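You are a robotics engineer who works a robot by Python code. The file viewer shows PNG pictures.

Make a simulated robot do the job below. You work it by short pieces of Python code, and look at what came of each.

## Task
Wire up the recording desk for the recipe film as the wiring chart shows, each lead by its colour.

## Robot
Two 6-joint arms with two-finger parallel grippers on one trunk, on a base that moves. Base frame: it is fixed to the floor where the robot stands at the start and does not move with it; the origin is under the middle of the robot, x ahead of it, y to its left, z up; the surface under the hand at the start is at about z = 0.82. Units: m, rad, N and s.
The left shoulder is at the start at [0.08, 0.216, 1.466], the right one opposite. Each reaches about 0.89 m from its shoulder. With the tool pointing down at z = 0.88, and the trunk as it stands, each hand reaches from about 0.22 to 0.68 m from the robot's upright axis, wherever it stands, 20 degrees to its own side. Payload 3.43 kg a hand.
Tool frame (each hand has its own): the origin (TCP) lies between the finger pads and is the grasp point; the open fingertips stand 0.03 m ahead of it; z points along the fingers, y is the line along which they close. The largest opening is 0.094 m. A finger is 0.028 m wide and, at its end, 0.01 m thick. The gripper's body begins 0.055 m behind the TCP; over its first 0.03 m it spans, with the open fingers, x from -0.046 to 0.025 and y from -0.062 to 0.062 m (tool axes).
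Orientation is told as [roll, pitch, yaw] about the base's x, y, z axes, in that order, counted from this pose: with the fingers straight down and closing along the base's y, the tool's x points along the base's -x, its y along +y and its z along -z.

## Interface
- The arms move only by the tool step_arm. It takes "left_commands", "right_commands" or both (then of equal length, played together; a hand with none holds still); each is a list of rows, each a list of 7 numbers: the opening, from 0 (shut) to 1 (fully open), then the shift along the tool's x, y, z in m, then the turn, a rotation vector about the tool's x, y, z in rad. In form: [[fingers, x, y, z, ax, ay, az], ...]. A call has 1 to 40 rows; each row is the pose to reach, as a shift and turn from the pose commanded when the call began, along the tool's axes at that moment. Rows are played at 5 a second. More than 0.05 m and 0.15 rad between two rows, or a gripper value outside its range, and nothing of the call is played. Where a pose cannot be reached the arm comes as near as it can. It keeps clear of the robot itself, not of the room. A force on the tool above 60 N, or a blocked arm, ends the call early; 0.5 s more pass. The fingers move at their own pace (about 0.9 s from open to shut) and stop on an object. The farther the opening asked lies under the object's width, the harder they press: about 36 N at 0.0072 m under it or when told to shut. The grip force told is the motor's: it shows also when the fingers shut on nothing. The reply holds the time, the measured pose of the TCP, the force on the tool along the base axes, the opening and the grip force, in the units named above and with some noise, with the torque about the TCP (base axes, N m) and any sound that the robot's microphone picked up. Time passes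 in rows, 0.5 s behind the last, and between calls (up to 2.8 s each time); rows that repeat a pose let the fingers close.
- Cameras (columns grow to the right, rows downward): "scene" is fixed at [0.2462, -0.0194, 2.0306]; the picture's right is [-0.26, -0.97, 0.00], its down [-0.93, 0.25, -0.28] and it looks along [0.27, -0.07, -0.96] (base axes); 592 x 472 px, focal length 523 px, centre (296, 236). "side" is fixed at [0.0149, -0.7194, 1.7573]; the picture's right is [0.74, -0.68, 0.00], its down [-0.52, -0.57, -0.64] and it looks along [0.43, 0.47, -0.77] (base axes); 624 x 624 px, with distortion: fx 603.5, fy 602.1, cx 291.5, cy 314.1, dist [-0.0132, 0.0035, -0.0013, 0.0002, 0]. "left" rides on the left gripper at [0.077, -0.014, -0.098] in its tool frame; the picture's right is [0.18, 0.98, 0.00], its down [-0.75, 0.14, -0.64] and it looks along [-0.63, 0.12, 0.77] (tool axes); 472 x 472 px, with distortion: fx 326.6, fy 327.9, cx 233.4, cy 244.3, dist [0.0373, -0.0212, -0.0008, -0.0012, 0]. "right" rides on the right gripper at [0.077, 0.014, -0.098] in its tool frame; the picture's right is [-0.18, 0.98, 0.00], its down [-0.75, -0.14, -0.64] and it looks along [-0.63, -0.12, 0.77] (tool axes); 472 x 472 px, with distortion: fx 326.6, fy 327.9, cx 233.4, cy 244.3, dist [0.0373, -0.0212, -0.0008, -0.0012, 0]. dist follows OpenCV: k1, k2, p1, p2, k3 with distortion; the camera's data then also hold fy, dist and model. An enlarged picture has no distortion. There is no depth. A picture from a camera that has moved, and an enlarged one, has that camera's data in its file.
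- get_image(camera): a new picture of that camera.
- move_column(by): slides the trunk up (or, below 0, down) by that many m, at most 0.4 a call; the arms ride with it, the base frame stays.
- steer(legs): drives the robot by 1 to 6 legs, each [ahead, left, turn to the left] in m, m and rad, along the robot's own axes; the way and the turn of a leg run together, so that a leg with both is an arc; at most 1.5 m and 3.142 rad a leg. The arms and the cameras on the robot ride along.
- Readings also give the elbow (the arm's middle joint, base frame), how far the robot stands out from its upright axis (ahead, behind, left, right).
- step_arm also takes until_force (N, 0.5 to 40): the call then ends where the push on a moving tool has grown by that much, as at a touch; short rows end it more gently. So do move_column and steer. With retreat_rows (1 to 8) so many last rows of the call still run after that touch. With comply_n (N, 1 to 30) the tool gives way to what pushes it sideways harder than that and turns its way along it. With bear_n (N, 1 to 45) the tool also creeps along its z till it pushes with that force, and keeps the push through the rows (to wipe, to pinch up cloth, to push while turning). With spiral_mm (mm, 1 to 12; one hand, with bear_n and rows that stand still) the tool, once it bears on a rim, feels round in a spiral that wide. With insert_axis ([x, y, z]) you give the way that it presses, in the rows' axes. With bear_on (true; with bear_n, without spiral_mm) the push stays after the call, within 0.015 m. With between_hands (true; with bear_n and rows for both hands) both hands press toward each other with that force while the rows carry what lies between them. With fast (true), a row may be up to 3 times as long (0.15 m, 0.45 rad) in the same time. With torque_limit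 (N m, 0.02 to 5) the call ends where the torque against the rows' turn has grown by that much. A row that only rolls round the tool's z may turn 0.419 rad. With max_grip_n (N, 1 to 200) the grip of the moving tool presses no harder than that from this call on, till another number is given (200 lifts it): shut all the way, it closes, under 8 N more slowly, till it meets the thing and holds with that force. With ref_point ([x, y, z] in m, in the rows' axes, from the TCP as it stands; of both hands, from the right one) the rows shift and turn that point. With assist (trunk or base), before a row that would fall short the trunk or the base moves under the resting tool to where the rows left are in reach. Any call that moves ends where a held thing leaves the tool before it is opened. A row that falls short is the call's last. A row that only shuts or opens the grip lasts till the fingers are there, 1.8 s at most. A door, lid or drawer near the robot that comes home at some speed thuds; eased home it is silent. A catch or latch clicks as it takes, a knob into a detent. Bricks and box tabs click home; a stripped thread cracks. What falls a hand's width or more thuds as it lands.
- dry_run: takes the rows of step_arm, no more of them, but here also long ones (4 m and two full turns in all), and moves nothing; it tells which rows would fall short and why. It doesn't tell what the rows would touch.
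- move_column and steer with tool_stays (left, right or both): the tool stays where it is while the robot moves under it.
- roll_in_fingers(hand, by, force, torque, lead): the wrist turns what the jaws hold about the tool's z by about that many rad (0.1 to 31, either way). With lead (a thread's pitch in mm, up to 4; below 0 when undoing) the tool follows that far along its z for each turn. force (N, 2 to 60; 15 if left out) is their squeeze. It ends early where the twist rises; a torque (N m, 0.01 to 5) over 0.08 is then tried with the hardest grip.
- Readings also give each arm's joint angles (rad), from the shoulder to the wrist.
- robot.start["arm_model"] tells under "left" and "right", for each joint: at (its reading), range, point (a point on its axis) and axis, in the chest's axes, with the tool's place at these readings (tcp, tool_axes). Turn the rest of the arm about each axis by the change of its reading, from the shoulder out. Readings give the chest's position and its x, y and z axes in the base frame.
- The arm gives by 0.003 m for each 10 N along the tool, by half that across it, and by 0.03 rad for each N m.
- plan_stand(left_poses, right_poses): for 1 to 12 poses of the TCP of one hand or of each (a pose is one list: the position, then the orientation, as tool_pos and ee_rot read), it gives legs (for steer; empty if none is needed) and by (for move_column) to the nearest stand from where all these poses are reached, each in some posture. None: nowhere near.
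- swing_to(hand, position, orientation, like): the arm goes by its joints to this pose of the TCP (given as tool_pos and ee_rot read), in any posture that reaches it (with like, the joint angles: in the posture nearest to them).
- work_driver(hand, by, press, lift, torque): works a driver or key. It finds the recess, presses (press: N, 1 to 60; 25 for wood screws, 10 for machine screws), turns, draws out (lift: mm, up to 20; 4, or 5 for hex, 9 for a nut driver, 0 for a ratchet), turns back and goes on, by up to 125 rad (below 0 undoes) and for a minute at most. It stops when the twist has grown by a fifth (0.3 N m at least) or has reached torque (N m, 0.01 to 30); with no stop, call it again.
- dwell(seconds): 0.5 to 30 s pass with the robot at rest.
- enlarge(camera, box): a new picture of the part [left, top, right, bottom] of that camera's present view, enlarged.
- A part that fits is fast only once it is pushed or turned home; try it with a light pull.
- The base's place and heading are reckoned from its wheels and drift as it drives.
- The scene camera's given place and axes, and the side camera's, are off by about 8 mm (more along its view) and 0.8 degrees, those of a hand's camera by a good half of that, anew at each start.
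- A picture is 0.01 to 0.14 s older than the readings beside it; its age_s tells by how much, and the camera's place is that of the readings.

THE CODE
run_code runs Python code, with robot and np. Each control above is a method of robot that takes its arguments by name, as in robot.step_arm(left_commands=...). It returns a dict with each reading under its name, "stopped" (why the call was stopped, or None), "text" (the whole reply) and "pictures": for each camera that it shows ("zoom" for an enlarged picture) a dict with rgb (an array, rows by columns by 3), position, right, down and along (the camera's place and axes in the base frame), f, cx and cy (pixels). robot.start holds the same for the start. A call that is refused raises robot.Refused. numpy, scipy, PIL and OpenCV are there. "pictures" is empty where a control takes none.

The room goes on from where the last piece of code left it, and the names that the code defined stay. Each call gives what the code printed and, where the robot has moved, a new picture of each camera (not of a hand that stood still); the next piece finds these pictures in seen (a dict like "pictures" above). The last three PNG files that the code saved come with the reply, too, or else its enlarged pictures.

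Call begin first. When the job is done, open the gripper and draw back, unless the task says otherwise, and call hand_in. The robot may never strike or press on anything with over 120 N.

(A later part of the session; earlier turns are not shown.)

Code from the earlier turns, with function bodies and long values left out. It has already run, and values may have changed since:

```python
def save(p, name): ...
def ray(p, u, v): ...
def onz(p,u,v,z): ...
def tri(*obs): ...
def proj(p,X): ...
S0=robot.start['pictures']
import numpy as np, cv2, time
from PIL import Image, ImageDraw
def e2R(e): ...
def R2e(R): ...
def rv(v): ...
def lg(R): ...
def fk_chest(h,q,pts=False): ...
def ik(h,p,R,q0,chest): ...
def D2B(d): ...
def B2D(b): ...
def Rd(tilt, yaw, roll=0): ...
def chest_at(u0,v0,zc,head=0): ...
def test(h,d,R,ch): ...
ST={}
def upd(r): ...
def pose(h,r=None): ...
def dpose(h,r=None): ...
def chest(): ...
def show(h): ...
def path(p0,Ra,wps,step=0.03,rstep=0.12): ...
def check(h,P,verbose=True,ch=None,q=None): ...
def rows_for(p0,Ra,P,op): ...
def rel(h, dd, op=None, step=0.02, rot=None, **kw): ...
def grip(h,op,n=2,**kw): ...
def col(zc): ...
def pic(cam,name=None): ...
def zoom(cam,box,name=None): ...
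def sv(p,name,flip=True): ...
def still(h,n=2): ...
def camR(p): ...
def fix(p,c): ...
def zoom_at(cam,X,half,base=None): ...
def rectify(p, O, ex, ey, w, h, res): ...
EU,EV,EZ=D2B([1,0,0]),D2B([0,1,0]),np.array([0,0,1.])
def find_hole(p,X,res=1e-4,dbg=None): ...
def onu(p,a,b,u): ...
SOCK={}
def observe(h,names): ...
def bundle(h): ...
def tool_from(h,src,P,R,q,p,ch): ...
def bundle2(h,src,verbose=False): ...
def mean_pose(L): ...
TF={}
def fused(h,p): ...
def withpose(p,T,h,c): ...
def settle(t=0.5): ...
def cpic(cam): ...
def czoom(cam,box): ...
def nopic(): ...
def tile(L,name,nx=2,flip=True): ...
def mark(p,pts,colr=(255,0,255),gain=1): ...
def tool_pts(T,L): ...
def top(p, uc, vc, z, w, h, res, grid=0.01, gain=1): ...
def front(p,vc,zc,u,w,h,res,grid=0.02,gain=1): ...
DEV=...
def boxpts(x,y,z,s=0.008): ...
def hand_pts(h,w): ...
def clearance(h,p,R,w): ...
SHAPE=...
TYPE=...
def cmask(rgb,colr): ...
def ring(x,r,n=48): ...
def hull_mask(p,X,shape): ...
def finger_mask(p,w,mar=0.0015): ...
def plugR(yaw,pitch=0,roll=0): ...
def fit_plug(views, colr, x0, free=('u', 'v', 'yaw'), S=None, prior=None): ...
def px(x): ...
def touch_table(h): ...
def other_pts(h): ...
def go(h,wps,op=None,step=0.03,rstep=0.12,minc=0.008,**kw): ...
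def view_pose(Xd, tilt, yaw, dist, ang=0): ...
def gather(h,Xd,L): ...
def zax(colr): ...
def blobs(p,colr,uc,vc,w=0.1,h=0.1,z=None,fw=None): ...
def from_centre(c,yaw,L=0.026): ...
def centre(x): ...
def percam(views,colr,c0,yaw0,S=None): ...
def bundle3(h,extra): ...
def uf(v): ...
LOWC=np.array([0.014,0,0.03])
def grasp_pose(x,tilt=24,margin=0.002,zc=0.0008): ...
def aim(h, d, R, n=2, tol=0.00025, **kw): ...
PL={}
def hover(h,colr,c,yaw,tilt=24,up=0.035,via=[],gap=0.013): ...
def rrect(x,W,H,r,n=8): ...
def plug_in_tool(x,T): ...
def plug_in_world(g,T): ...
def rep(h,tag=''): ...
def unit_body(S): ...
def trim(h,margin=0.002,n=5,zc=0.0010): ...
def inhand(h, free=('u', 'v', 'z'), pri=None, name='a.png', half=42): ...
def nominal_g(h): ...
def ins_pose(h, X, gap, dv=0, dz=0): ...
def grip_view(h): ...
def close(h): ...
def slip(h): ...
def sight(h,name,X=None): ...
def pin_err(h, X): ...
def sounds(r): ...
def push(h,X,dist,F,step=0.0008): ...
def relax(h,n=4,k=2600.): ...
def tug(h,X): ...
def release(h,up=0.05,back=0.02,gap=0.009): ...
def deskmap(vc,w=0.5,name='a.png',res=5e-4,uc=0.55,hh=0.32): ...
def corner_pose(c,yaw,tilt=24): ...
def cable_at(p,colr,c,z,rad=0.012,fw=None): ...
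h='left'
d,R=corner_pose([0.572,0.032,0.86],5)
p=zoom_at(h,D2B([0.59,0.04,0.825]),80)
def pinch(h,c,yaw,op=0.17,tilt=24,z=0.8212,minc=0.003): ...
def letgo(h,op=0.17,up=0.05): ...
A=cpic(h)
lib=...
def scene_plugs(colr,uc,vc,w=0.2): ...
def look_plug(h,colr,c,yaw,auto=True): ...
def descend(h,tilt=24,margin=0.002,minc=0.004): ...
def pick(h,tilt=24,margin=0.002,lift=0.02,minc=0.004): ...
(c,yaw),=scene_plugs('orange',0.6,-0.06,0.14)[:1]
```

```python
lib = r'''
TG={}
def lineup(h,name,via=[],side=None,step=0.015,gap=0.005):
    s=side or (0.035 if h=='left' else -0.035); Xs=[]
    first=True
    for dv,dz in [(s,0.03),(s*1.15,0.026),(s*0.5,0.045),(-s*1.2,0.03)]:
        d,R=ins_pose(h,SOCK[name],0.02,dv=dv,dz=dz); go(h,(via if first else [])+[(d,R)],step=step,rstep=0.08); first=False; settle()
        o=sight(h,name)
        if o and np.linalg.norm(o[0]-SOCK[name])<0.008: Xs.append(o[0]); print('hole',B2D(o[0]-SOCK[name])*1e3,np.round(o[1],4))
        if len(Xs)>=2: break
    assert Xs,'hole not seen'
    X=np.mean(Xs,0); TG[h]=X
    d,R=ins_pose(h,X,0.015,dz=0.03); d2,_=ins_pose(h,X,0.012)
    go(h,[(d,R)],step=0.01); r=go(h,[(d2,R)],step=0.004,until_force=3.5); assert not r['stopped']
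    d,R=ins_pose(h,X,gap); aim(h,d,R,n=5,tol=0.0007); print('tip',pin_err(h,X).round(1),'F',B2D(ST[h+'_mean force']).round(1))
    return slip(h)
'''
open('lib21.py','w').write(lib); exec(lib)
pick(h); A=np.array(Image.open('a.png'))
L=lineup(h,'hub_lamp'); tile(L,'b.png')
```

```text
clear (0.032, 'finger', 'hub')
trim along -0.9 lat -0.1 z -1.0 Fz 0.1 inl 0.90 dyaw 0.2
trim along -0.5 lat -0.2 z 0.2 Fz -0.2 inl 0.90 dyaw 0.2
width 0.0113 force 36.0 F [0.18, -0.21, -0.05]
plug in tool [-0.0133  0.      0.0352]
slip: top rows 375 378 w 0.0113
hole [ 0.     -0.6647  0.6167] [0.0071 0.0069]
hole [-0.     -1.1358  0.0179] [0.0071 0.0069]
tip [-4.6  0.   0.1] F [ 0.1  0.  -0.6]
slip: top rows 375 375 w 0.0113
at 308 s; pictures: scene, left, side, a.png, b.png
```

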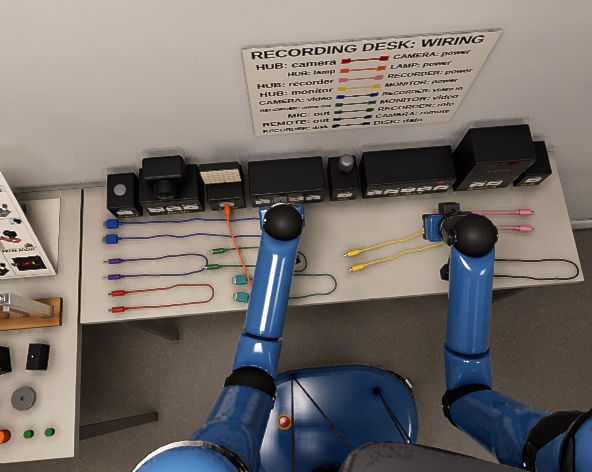

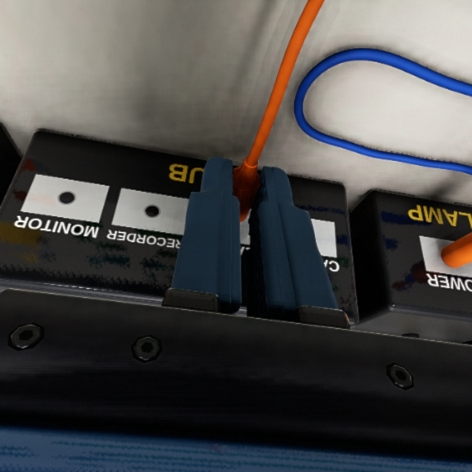

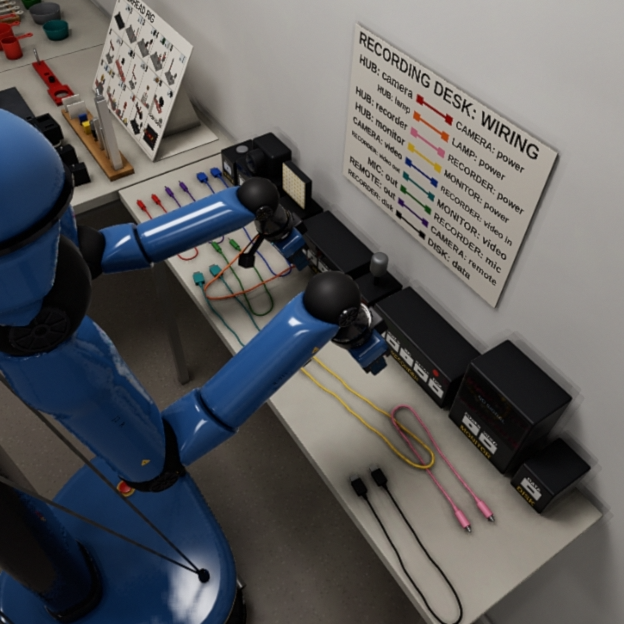

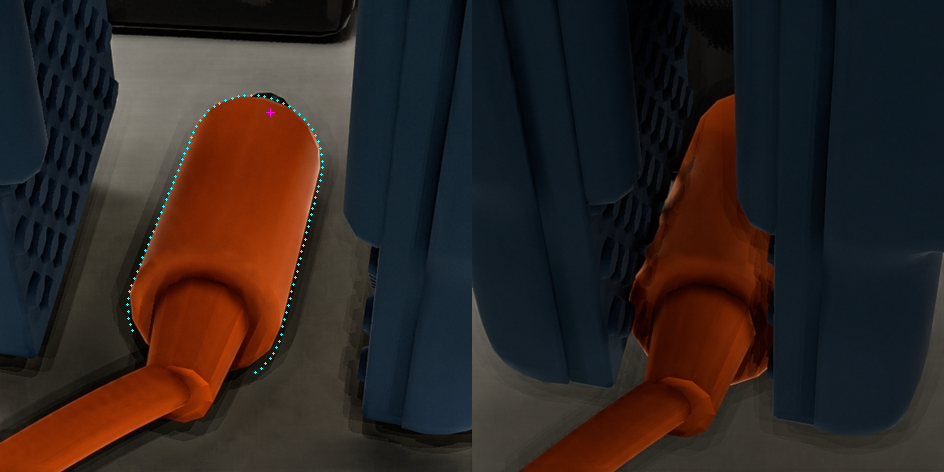

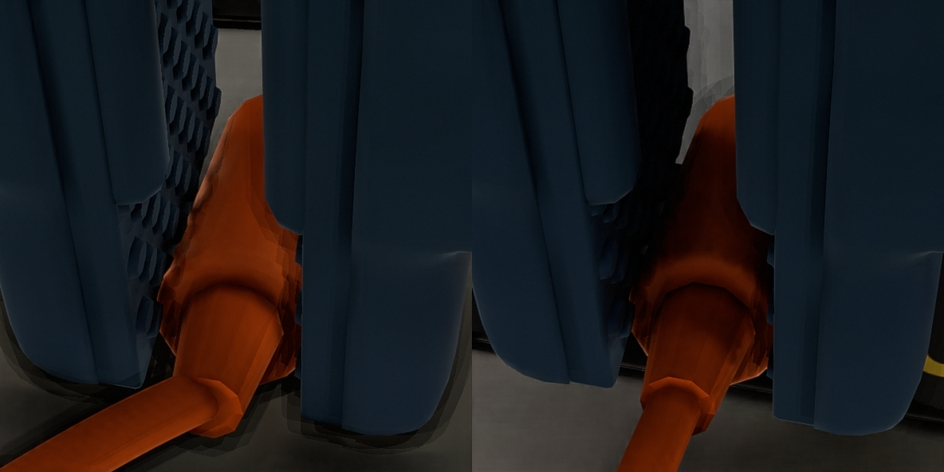

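```python
lib = r'''
def seat(h,Fmax=18):
    X=TG[h]; S=SHAPE[TYPE[PL[h]['colr']]]
    e0=pin_err(h,X); e,r=push(h,X,(3-e0[0])/1e3+0.004,5); s=sounds(r)
    if e[0]<0.3: print('not entered'); return False
    e,r=push(h,X,S['pin']-e[0]/1e3+0.005,Fmax); s+=sounds(r)
    if not s: print('no snap'); return False
    f=tug(h,X); return True
'''
open('lib22.py','w').write(lib); exec(lib)
ok=seat(h)
if ok:
    release(h); rel(h,[0,0.03,0]); settle(); sv(zoom_at(h,TG[h],50),'a.png')
else: tile(slip(h),'a.png')
```

```text
STOP stopped in row 12 (left hand): the force on the tool changed by as much as was asked; the commanded pose now lies on the row's line, as far along as the tool got
push 11.6 mm lim 5 -> tip [1.6 0.7 0.4] F end [-0.2  0.7 -1.5] F [-1.5  0.4 -0.3] [] 
push 12.4 mm lim 18 -> tip [ 8.   0.9 -0.2] F end [-11.    2.    0.2] F [-12.5   1.1   0.2] ['heard: snap'] 
relaxed [-0.4  0.2  0.3]
pull: tip 8.5 -> 8.9 F [2.4 1.2 0.1] []
relaxed [-1.   0.3  0. ] []
released [] 0.0222
at 329 s; pictures: scene, left, side, a.png
```

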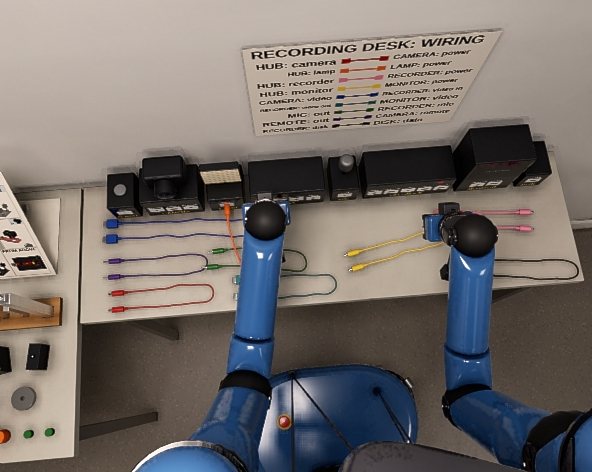

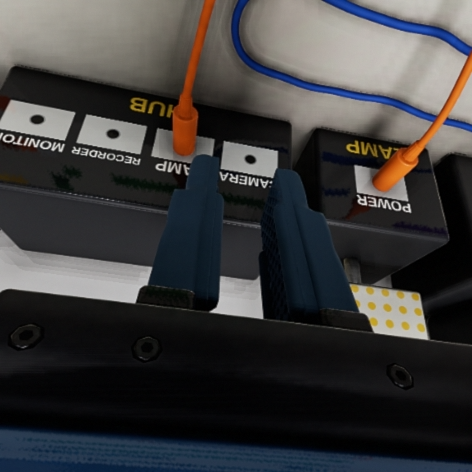

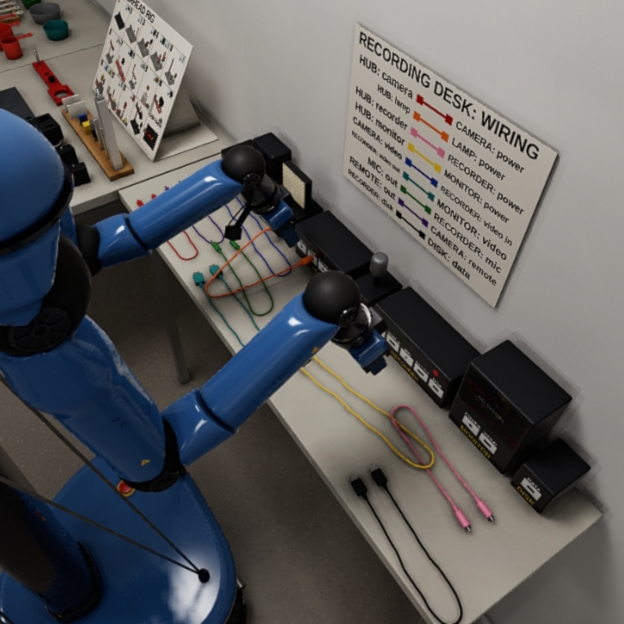

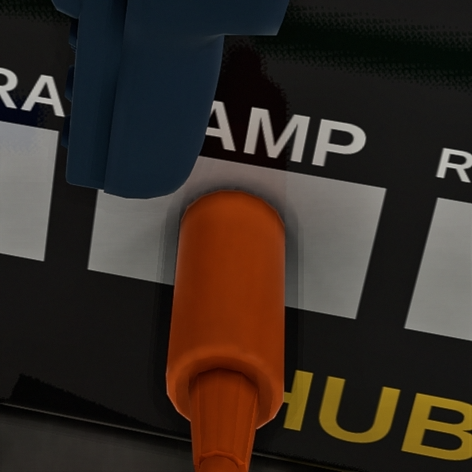

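```python
go('left',[([0.56,0.06,0.97],Rd(24,0))])
go('right',[([0.55,-0.15,0.98],Rd(24,0))])
im,pm=deskmap(-0.46,0.46)
ch=chest()
for zc in (1.38,1.34,1.30):
    c2=(np.array([ch[0][0],ch[0][1],zc]),ch[1])
    for hh,c,y in [('left',[0.603,-0.36,0.821],-90),('left',[0.585,-0.33,0.821],0),('left',[0.62,-0.09,0.90],-90),('right',[0.54,-0.44,0.821],110),('right',[0.54,-0.44,0.88],110)]:
        d,R=corner_pose(c,y); q,e,m=ik(hh,D2B(d),R,ST[hh+'_joint angles'],c2); print(zc,hh,c,y,q.round(2),round(e,4),round(m,2))
```

```text
1.38 left [0.603, -0.36, 0.821] -90 [-0.73  0.81  0.    0.56  0.32 -1.09 -0.94] 0.0295 0.52
1.38 left [0.585, -0.33, 0.821] 0 [-0.9   0.94  0.    0.25 -0.4  -0.95  1.1 ] 0.0023 0.21
1.38 left [0.62, -0.09, 0.9] -90 [-0.29  0.46  0.    1.38  0.4  -1.7  -1.2 ] 0.0001 0.3
1.38 right [0.54, -0.44, 0.821] 110 [ 0.48  0.39  0.    1.25  0.3  -1.93 -2.33] 0.0001 0.07
1.38 right [0.54, -0.44, 0.88] 110 [ 0.48  0.39  0.    1.42  0.33 -2.01 -2.27] 0.0372 0.0
1.34 left [0.603, -0.36, 0.821] -90 [-0.73  1.16  0.    0.03  0.41 -0.84 -1.08] 0.0114 0.0
1.34 left [0.585, -0.33, 0.821] 0 [-0.9   0.8   0.    0.66 -0.35 -1.21  0.98] 0.0 0.62
1.34 left [0.62, -0.09, 0.9] -90 [-0.29  0.48  0.    1.47  0.41 -1.81 -1.16] 0.0 0.2
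1.34 right [0.54, -0.44, 0.821] 110 [ 0.48  0.39  0.    1.37  0.32 -2.01 -2.29] 0.0169 0.0
1.34 right [0.54, -0.44, 0.88] 110 [ 0.48  0.42  0.    1.52  0.35 -2.01 -2.22] 0.0802 0.0
1.3 left [0.603, -0.36, 0.821] -90 [-0.73  0.97  0.    0.45  0.34 -1.15 -0.95] 0.0 0.41
1.3 left [0.585, -0.33, 0.821] 0 [-0.9   0.77  0.    0.85 -0.33 -1.36  0.93] 0.0001 0.65
1.3 left [0.62, -0.09, 0.9] -90 [-0.29  0.52  0.    1.54  0.43 -1.9  -1.11] 0.0 0.1
1.3 right [0.54, -0.44, 0.821] 110 [ 0.48  0.4   0.    1.48  0.34 -2.01 -2.24] 0.0597 0.0
1.3 right [0.54, -0.44, 0.88] 110 [ 0.49  0.46  0.    1.61  0.39 -2.01 -2.17] 0.1239 0.0
at 331 s; pictures: scene, right, left, side, a.png
```

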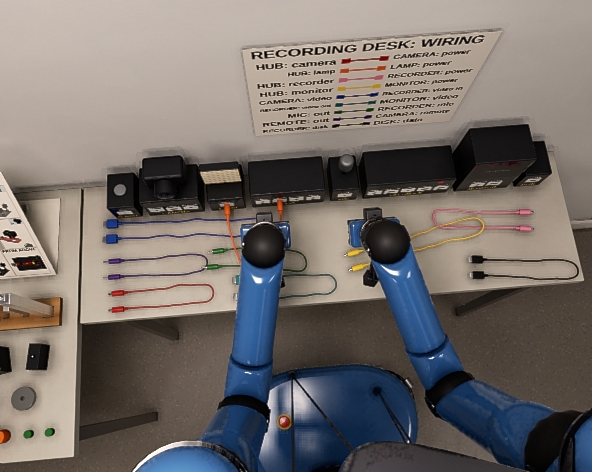

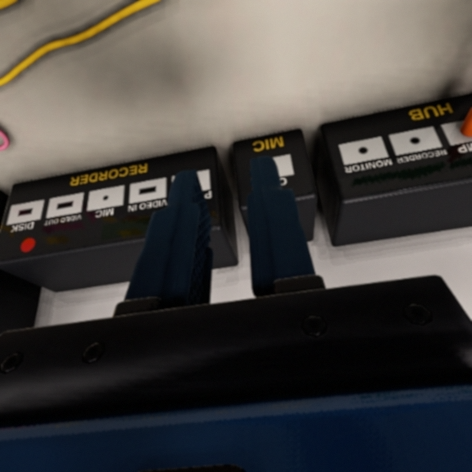

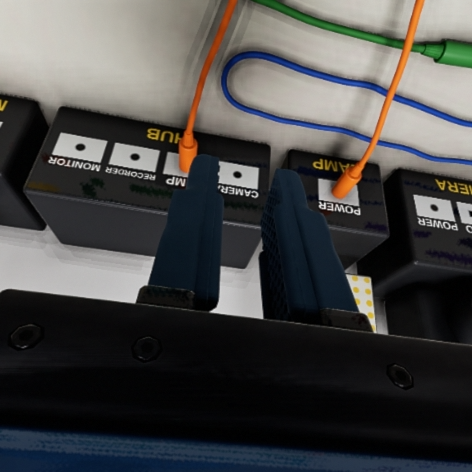

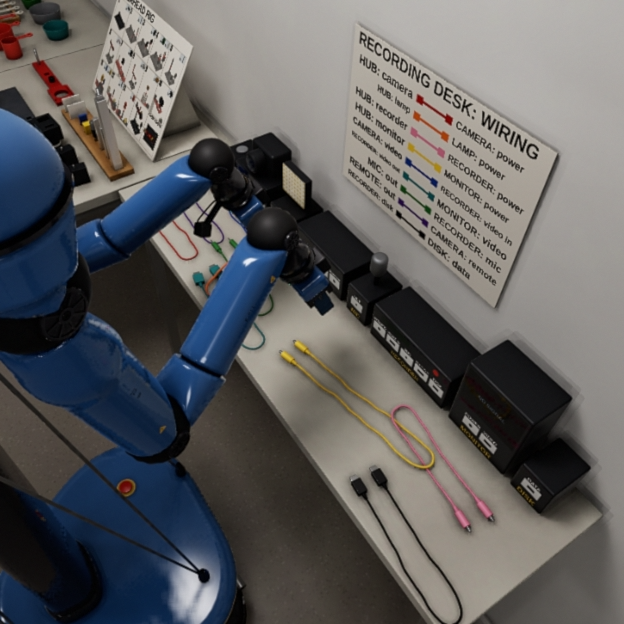

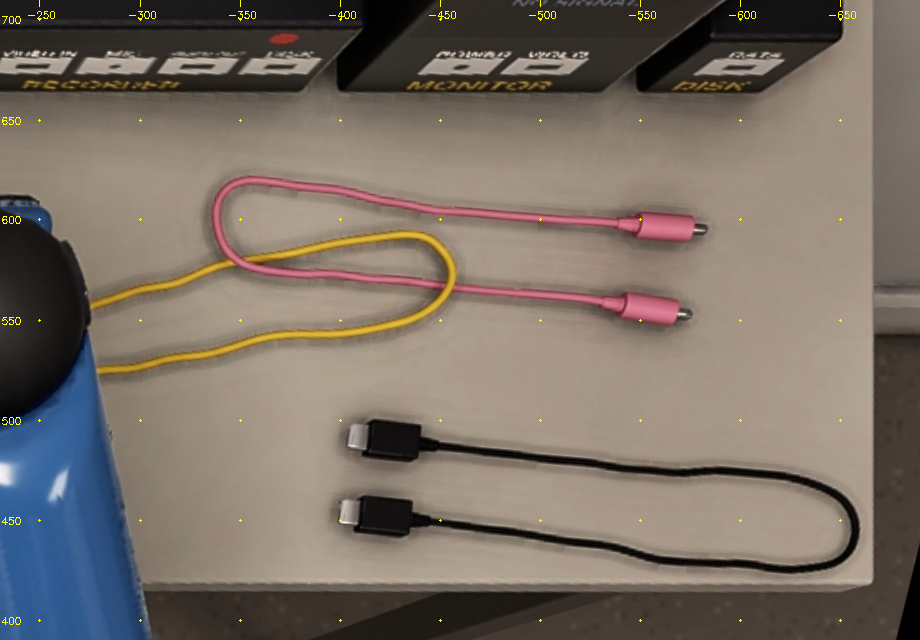

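```python
go('right',[([0.56,-0.62,0.98],Rd(30,0))])
col(1.33)
h='left'
d,R=corner_pose([0.595,-0.338,0.86],0)
go(h,[([0.58,-0.2,0.95],Rd(24,0)),(d,R)],op=0.17); settle()
p=zoom_at(h,D2B([0.6,-0.34,0.824]),70)
print(cable_at(p,'pink',[0.602,-0.338],0.824,0.01))
tile([p['rgb'][::-1,::-1],top(p,0.6,-0.34,0.824,0.1,0.1,2.12e-4)],'a.png',flip=False)
for zc in (1.33,1.40,1.46):
    c2=(np.array([ch[0][0],ch[0][1],zc]),ch[1])
    for c,t in [([0.595,-0.338,0.821],24),([0.595,-0.338,0.95],24),([0.595,-0.33,1.10],24),([0.595,0,1.10],24),([0.595,0.25,1.10],24),([0.595,0.1,1.10],40)]:
        d,R=corner_pose(c,0,t); q,e,m=ik(h,D2B(d),R,ST[h+'_joint angles'],c2); print(zc,c,t,q.round(2),round(e,4),round(m,2))
```

```text
(array([ 0.6023, -0.3397]), np.float64(-171.02188532821012))
1.33 [0.595, -0.338, 0.821] 24 [-0.9   0.87  0.    0.55 -0.35 -1.17  0.99] 0.0 0.52
1.33 [0.595, -0.338, 0.95] 24 [-0.9   0.84  0.    1.02 -0.32 -1.59  0.85] 0.0 0.42
1.33 [0.595, -0.33, 1.1] 24 [-0.89  1.    0.    1.2  -0.34 -1.9   0.73] 0.0 0.1
1.33 [0.595, 0, 1.1] 24 [-0.36  0.61  0.    2.12 -0.19 -2.01  0.19] 0.1126 0.0
1.33 [0.595, 0.25, 1.1] 24 [ 0.29  0.59  0.    2.15  0.16 -2.01 -0.15] 0.1184 0.0
1.33 [0.595, 0.1, 1.1] 40 [-0.12  0.39  0.    2.37 -0.08 -2.01  0.05] 0.019 0.0
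1.4 [0.595, -0.338, 0.821] 24 [-0.9   1.02  0.    0.03 -0.41 -0.83  1.13] 0.0273 0.0
1.4 [0.595, -0.338, 0.95] 24 [-0.9   0.82  0.    0.84 -0.33 -1.4   0.91] 0.0 0.61
1.4 [0.595, -0.33, 1.1] 24 [-0.89  0.9   0.    1.17 -0.33 -1.78  0.77] 0.0001 0.23
1.4 [0.595, 0, 1.1] 24 [-0.35  0.44  0.    2.07 -0.16 -2.01  0.24] 0.0355 0.0
1.4 [0.595, 0.25, 1.1] 24 [ 0.28  0.42  0.    2.1   0.13 -2.01 -0.19] 0.0385 0.0
1.4 [0.595, 0.1, 1.1] 40 [-0.12  0.21  0.    2.31 -0.08 -1.82  0.07] 0.0 0.19
1.46 [0.595, -0.338, 0.821] 24 [-0.9   0.95  0.    0.03 -0.4  -0.75  1.13] 0.0601 0.0
1.46 [0.595, -0.338, 0.95] 24 [-0.9   0.87  0.    0.54 -0.35 -1.17  0.99] 0.0 0.51
1.46 [0.595, -0.33, 1.1] 24 [-0.89  0.83  0.    1.1  -0.32 -1.65  0.82] 0.0 0.36
1.46 [0.595, 0, 1.1] 24 [-0.35  0.32  0.    2.01 -0.15 -1.93  0.27] 0.0001 0.07
1.46 [0.595, 0.25, 1.1] 24 [ 0.28  0.3   0.    2.04  0.12 -1.94 -0.22] 0.0 0.07
1.46 [0.595, 0.1, 1.1] 40 [-0.12  0.08  0.    2.23 -0.07 -1.62  0.09] 0.0001 0.34
at 341 s; pictures: scene, right, left, side, a.png
```

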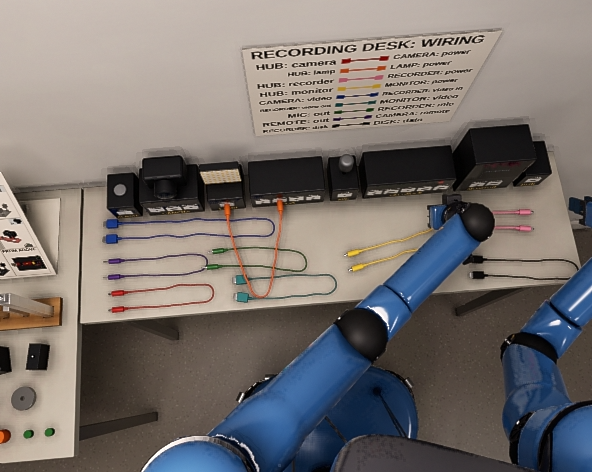

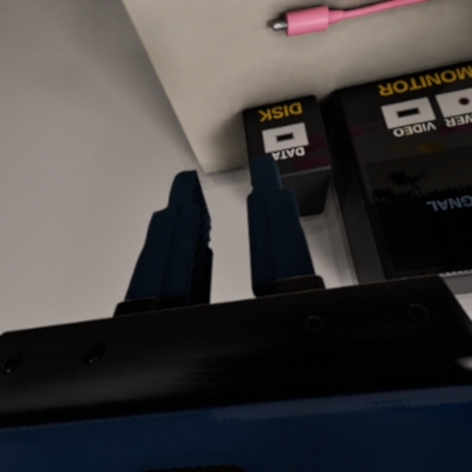

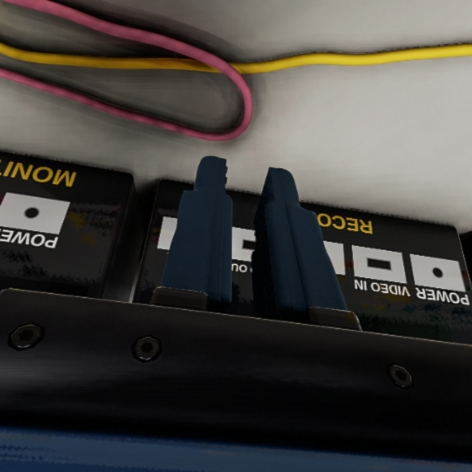

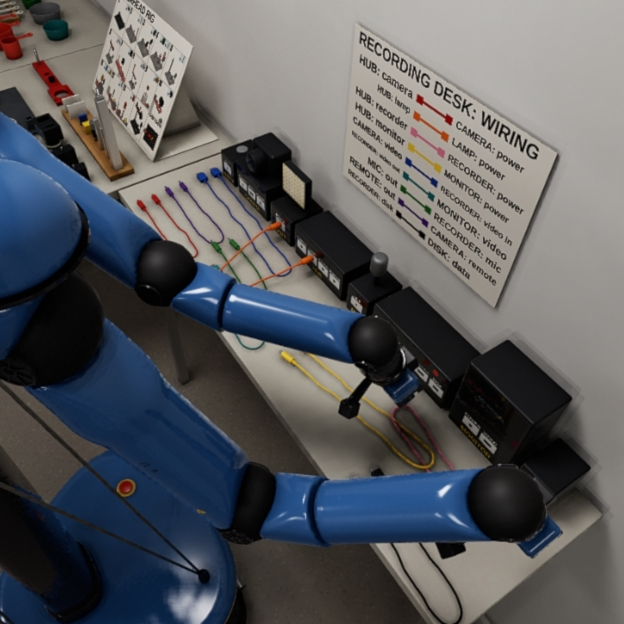

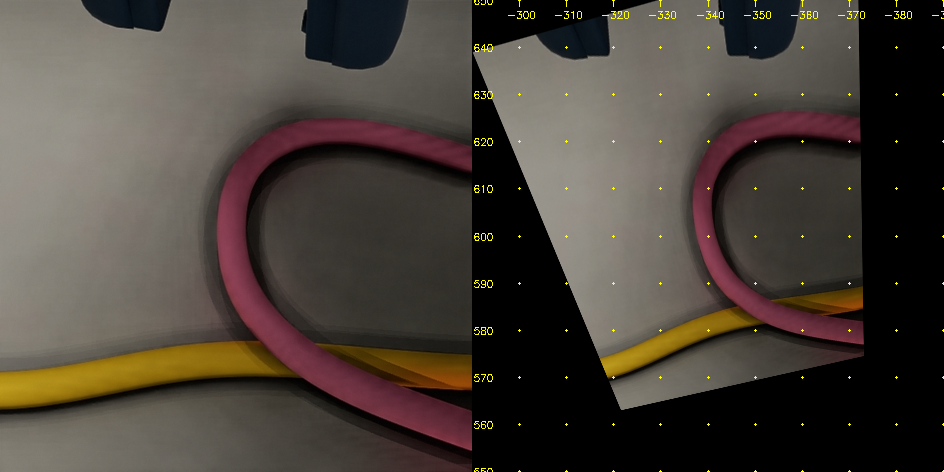

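```python
pinch(h,[0.598,-0.3408],3)
r=go(h,[corner_pose([0.595,-0.335,0.975],3)],step=0.01,until_force=3,minc=0.0005)
settle(); show(h)
sv(zoom('side',[330,340,520,530]),'a.png',False)
```

```text
corner [ 0.5973 -0.3412  0.8241] [-0.02, -0.44, 0.05]
pinch w 0.0021 35.9
left uvz [ 0.5943 -0.334   1.0067] tilt,yaw,roll [23.9  3.  -0.1] F(desk) [-0.6  1.   0.5] w 0.0031 g 17.7 q [-0.9   0.86  0.    1.05 -0.34 -1.65  0.88] zc 1.3312 stop None
at 355 s; pictures: scene, left, side, a.png
```

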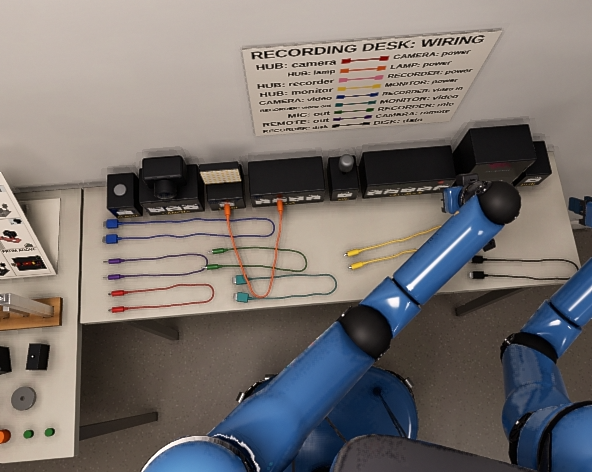

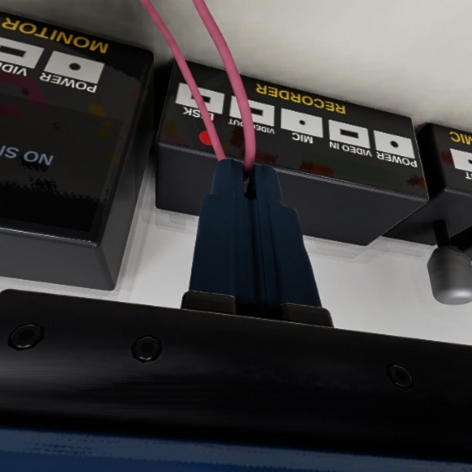

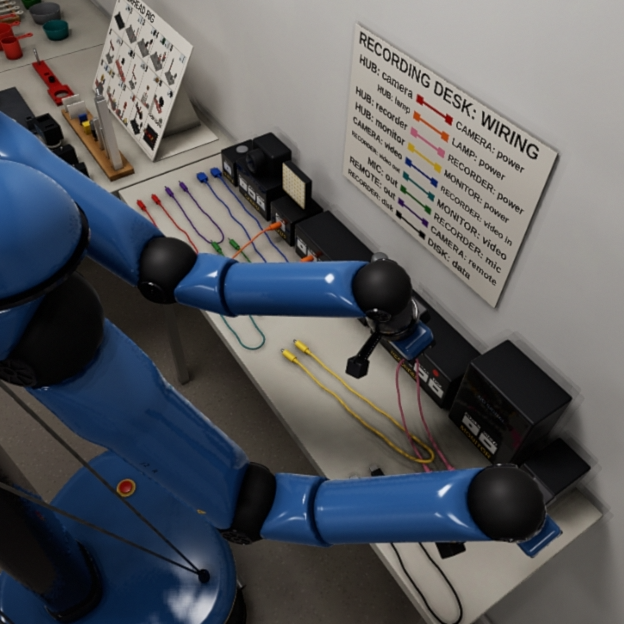

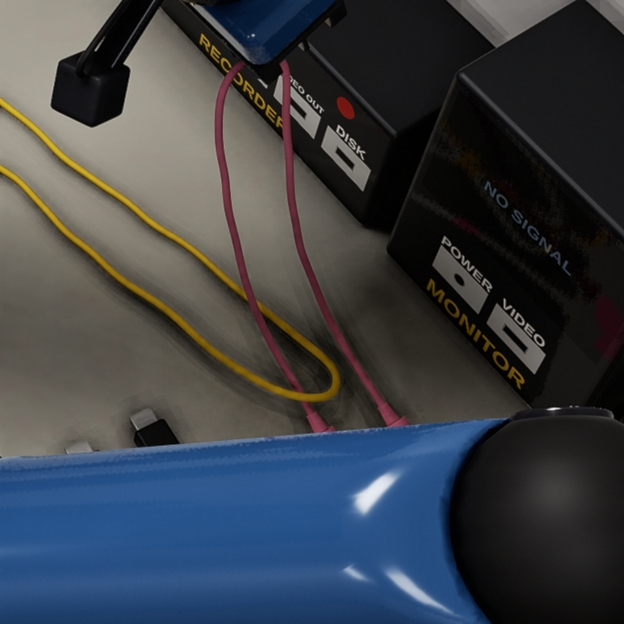

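```python
for d,R in [([0.52,-0.58,0.92],Rd(40,55)),([0.53,-0.60,0.92],Rd(45,45)),([0.52,-0.60,0.93],Rd(45,35))]:
    try: go('right',[(d,R)],op=0.9); break
    except RuntimeError as e: print(e)
settle(); A=cpic('right')
r=go(h,[corner_pose([0.592,-0.35,1.03],3)],step=0.005,until_force=2.5)
settle(); show(h); B=cpic('right')
tile([A,B],'a.png')
```

```text
left uvz [ 0.5956 -0.3517  1.063 ] tilt,yaw,roll [23.9  3.  -0.1] F(desk) [ 0.3 -0.9 -0.9] w 0.0031 g 17.6 q [-0.92  0.96  0.    1.03 -0.35 -1.74  0.86] zc 1.3312 stop None
at 361 s; pictures: scene, right, left, side, a.png
```

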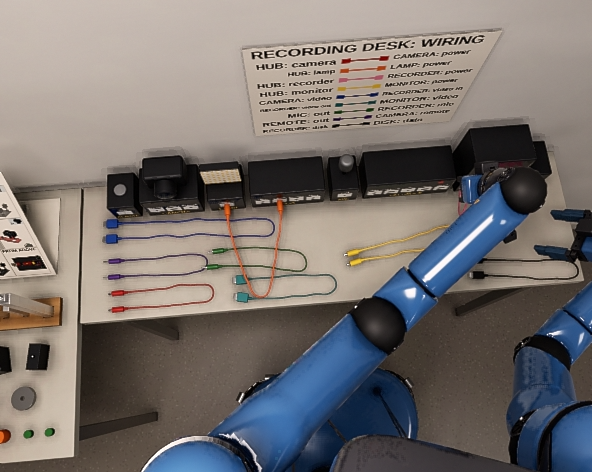

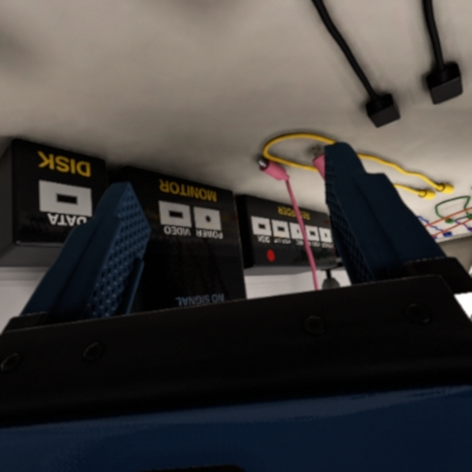

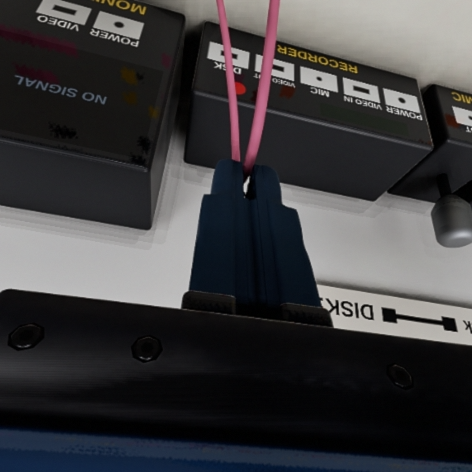

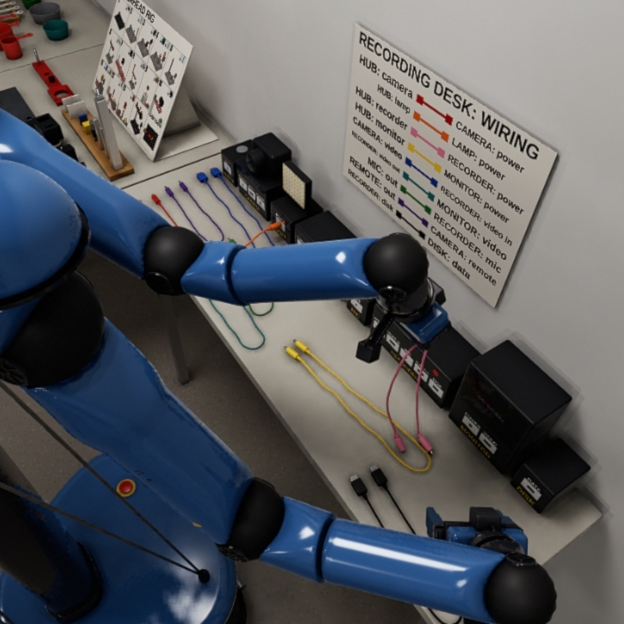

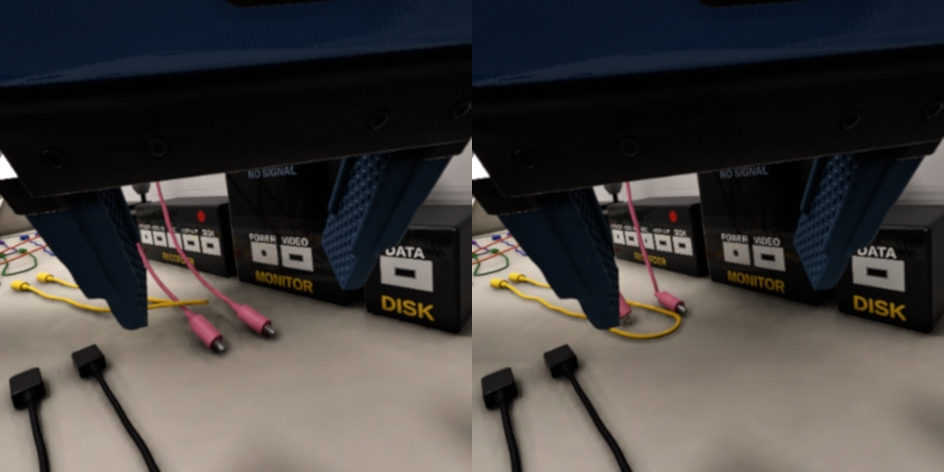

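```python
print('board',[B2D(onz(S0['side'],156,160,0.82)),B2D(onz(S0['scene'],57,262,0.82)),B2D(tri((S0['side'],193,46),(S0['scene'],0,172))[0])])
r=upd(robot.move_column(by=0.09)); show(h); show('right')
col(1.49)
go(h,[corner_pose([0.58,-0.33,1.145],3,30),corner_pose([0.585,0.28,1.145],3,32)],step=0.02)
settle(2); show(h)
sv(zoom('side',[130,80,350,300]),'a.png',False)
```

```text
board [array([0.5451, 0.569 , 0.82  ]), array([0.5761, 0.5645, 0.82  ]), array([0.6901, 0.5646, 1.0841])]
left uvz [ 0.5936 -0.3514  1.1516] tilt,yaw,roll [23.9  3.  -0.1] F(desk) [ 0.3 -0.   0.2] w 0.0031 g 17.2 q [-0.92  0.96  0.    1.03 -0.35 -1.74  0.86] zc 1.4192 stop None
right uvz [ 0.5193 -0.5777  1.0104] tilt,yaw,roll [40.2 55.3 -0.2] F(desk) [-0.4 -0.8 -0.1] w 0.0843 g 0.0 q [ 0.91  0.44  0.    1.44  0.74 -1.99 -1.59] zc 1.4192 stop None
left uvz [0.5791 0.2804 1.1819] tilt,yaw,roll [31.9  3.3  0.2] F(desk) [-0.1  0.4 -0.7] w 0.0031 g 17.2 q [ 0.37  0.25  0.    2.16  0.17 -1.87 -0.22] zc 1.4875 stop None
at 376 s; pictures: scene, right, left, side, a.png
```

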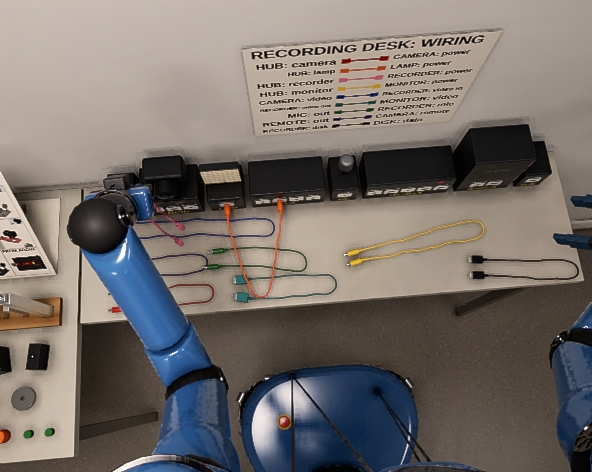

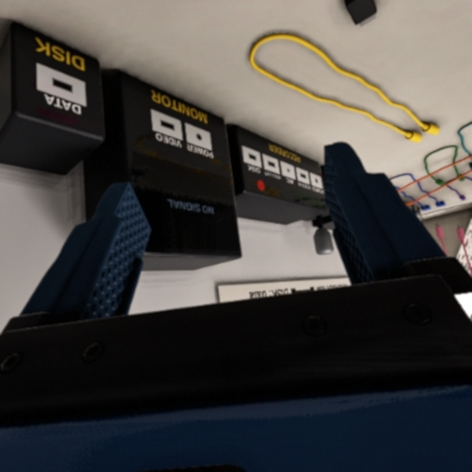

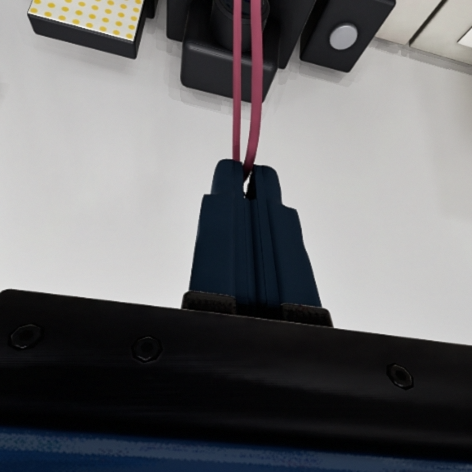

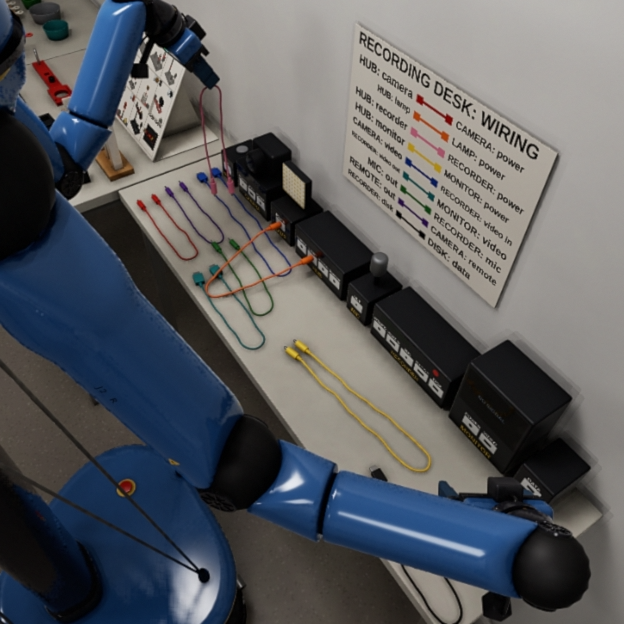

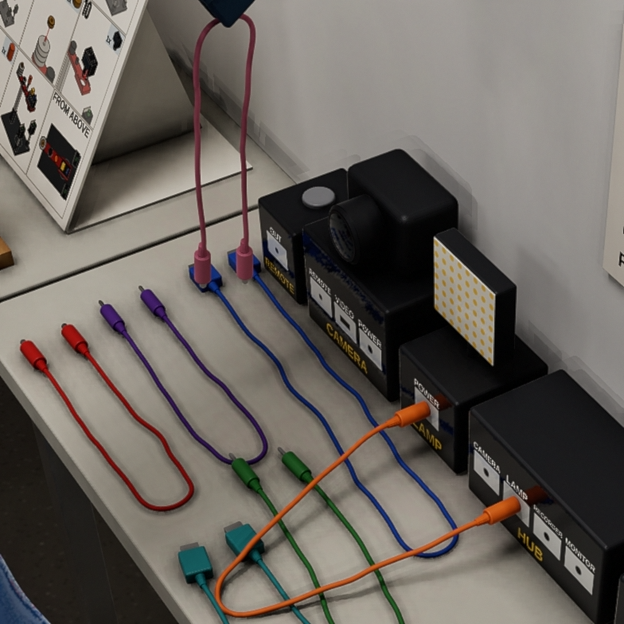

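```python
DEV['board']=(0.555,1.0,1.10,-0.135)
wp=[corner_pose([0.582,0.235,1.10],3,30)]
for a in np.radians([5,15,25,35,45,55,65,75,83,88]):
    wp.append(corner_pose([0.580,0.235+0.238*np.sin(a),0.822+0.238*np.cos(a)],3,26))
go(h,wp,step=0.008,minc=0.004)
settle(); show(h); letgo(h,0.2,0.04)
go(h,[([0.54,0.36,0.98],Rd(30,0))])
sv(zoom('side',[130,130,310,310]),'a.png',False)
```

```text
left uvz [0.58   0.4699 0.8642] tilt,yaw,roll [25.7  3.  -0.1] F(desk) [-0.6  0.8  1.3] w 0.0031 g 17.1 q [ 0.74  0.47  0.    0.79  0.35 -0.93 -0.85] zc 1.4875 stop None
at 398 s; pictures: scene, left, side, a.png
```

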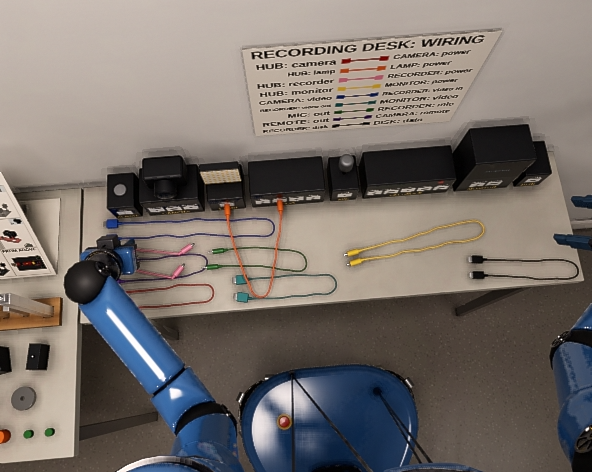

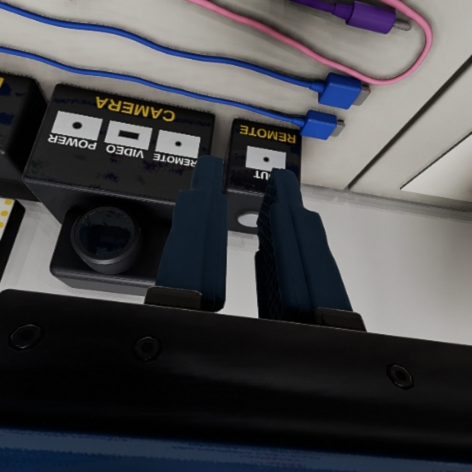

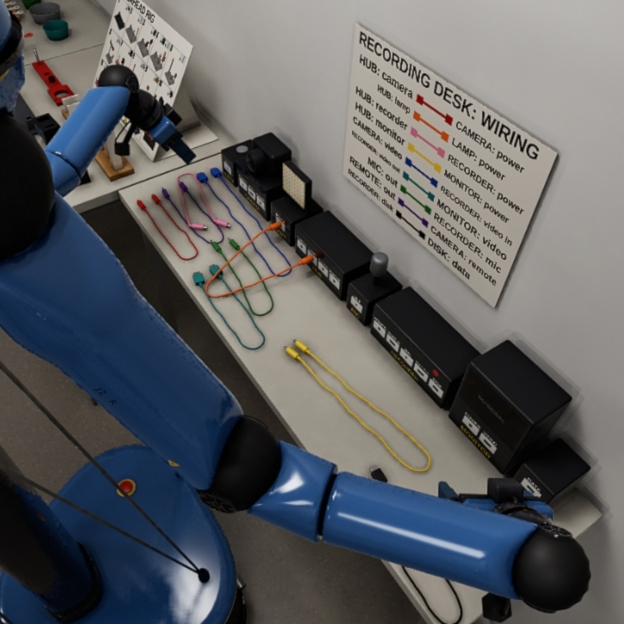

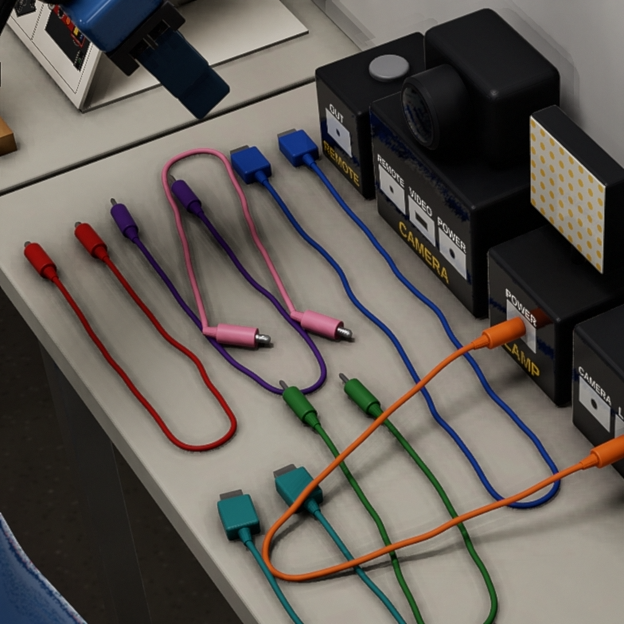

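```python
h='right'
go(h,[([0.55,-0.55,0.98],Rd(30,10))],op=0.17)
col(1.44)
d,R=corner_pose([0.545,-0.46,0.865],0); go(h,[(d,R)]); settle()
p=zoom_at(h,D2B([0.55,-0.46,0.822]),80)
print(cable_at(p,'yellow',[0.555,-0.46],0.822,0.012))
tile([p['rgb'][::-1,::-1],top(p,0.55,-0.46,0.822,0.1,0.1,2.12e-4)],'a.png',flip=False)
for zc in (1.50,):
    c2=(np.array([ch[0][0],ch[0][1],zc]),ch[1])
    for c,t,y in [([0.56,-0.3,1.2],45,10),([0.59,-0.43,1.2],40,25),([0.59,-0.43,1.2],35,25),([0.52,-0.3,1.13],40,25),([0.47,-0.21,1.0],35,25),([0.43,-0.15,0.83],24,25)]:
        d,R=corner_pose(c,y,t); q,e,m=ik(h,D2B(d),R,ST[h+'_joint angles'],c2); print(zc,c,t,q.round(2),round(e,4),round(m,2))
```

```text
(array([ 0.5593, -0.4534]), np.float64(147.08856823231403))
1.5 [0.56, -0.3, 1.2] 45 [ 0.13  0.06  0.    2.45  0.21 -1.75 -0.18] 0.0 0.11
1.5 [0.59, -0.43, 1.2] 40 [ 0.54  0.33  0.    2.12  0.6  -1.93 -0.6 ] 0.0 0.07
1.5 [0.59, -0.43, 1.2] 35 [ 0.5   0.37  0.    2.09  0.54 -2.01 -0.59] 0.0016 0.0
1.5 [0.52, -0.3, 1.13] 40 [ 0.25 -0.09  0.    2.38  0.42 -1.71 -0.5 ] 0.0 0.18
1.5 [0.47, -0.21, 1.0] 35 [-0.13 -0.34  0.    2.2   0.18 -1.27 -0.3 ] 0.0 0.36
1.5 [0.43, -0.15, 0.83] 24 [-0.45 -0.27  0.    1.67 -0.01 -0.98  0.02] 0.0002 0.89
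at 403 s; pictures: scene, right, side, a.png
```

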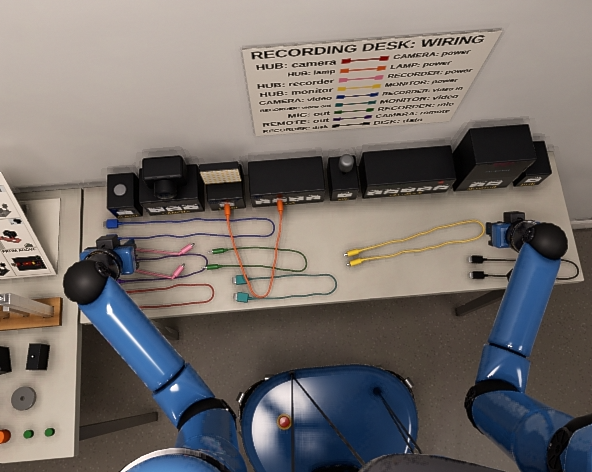

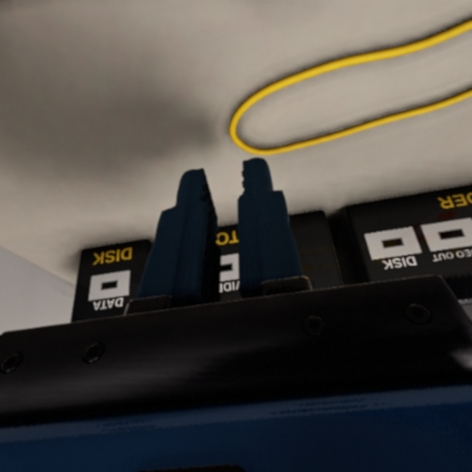

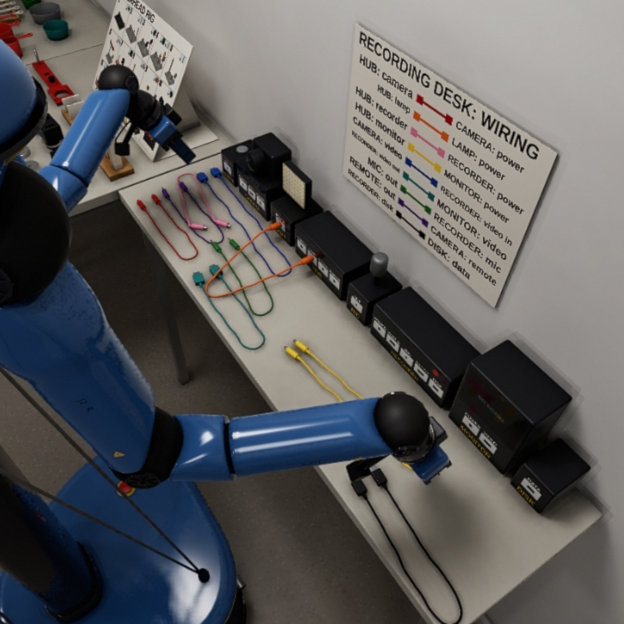

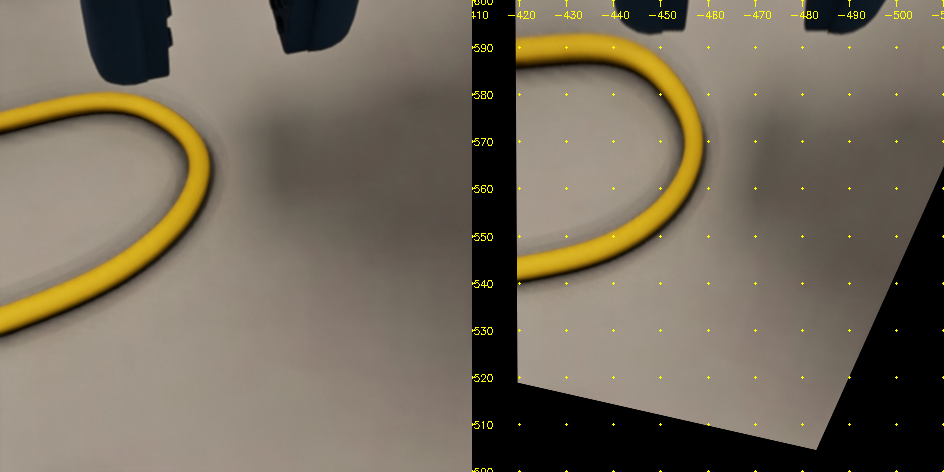

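```python
pinch(h,[0.562,-0.456],0,tilt=12,z=0.8200)
assert ST[h+'_width']>0.0015
go(h,[corner_pose([0.56,-0.44,0.90],0,20)],step=0.01,minc=-0.002)
col(1.50)
go(h,[corner_pose([0.56,-0.37,1.05],5,32),corner_pose([0.56,-0.28,1.15],10,42),corner_pose([0.57,-0.30,1.205],15,45),corner_pose([0.59,-0.44,1.205],25,42)],step=0.015)
settle(2); show(h)
sv(zoom('side',[330,280,560,510]),'a.png',False)
```

```text
corner [ 0.5621 -0.4563  0.8206] [-0.79, 0.2, 0.16]
pinch w 0.003 17.2
right uvz [ 0.5796 -0.4435  1.2373] tilt,yaw,roll [42.4 24.4  0.1] F(desk) [ 0.3 -0.  -0.6] w 0.003 g 17.0 q [ 0.58  0.33  0.    2.12  0.65 -1.92 -0.6 ] zc 1.4968 stop None
at 425 s; pictures: scene, right, side, a.png
```

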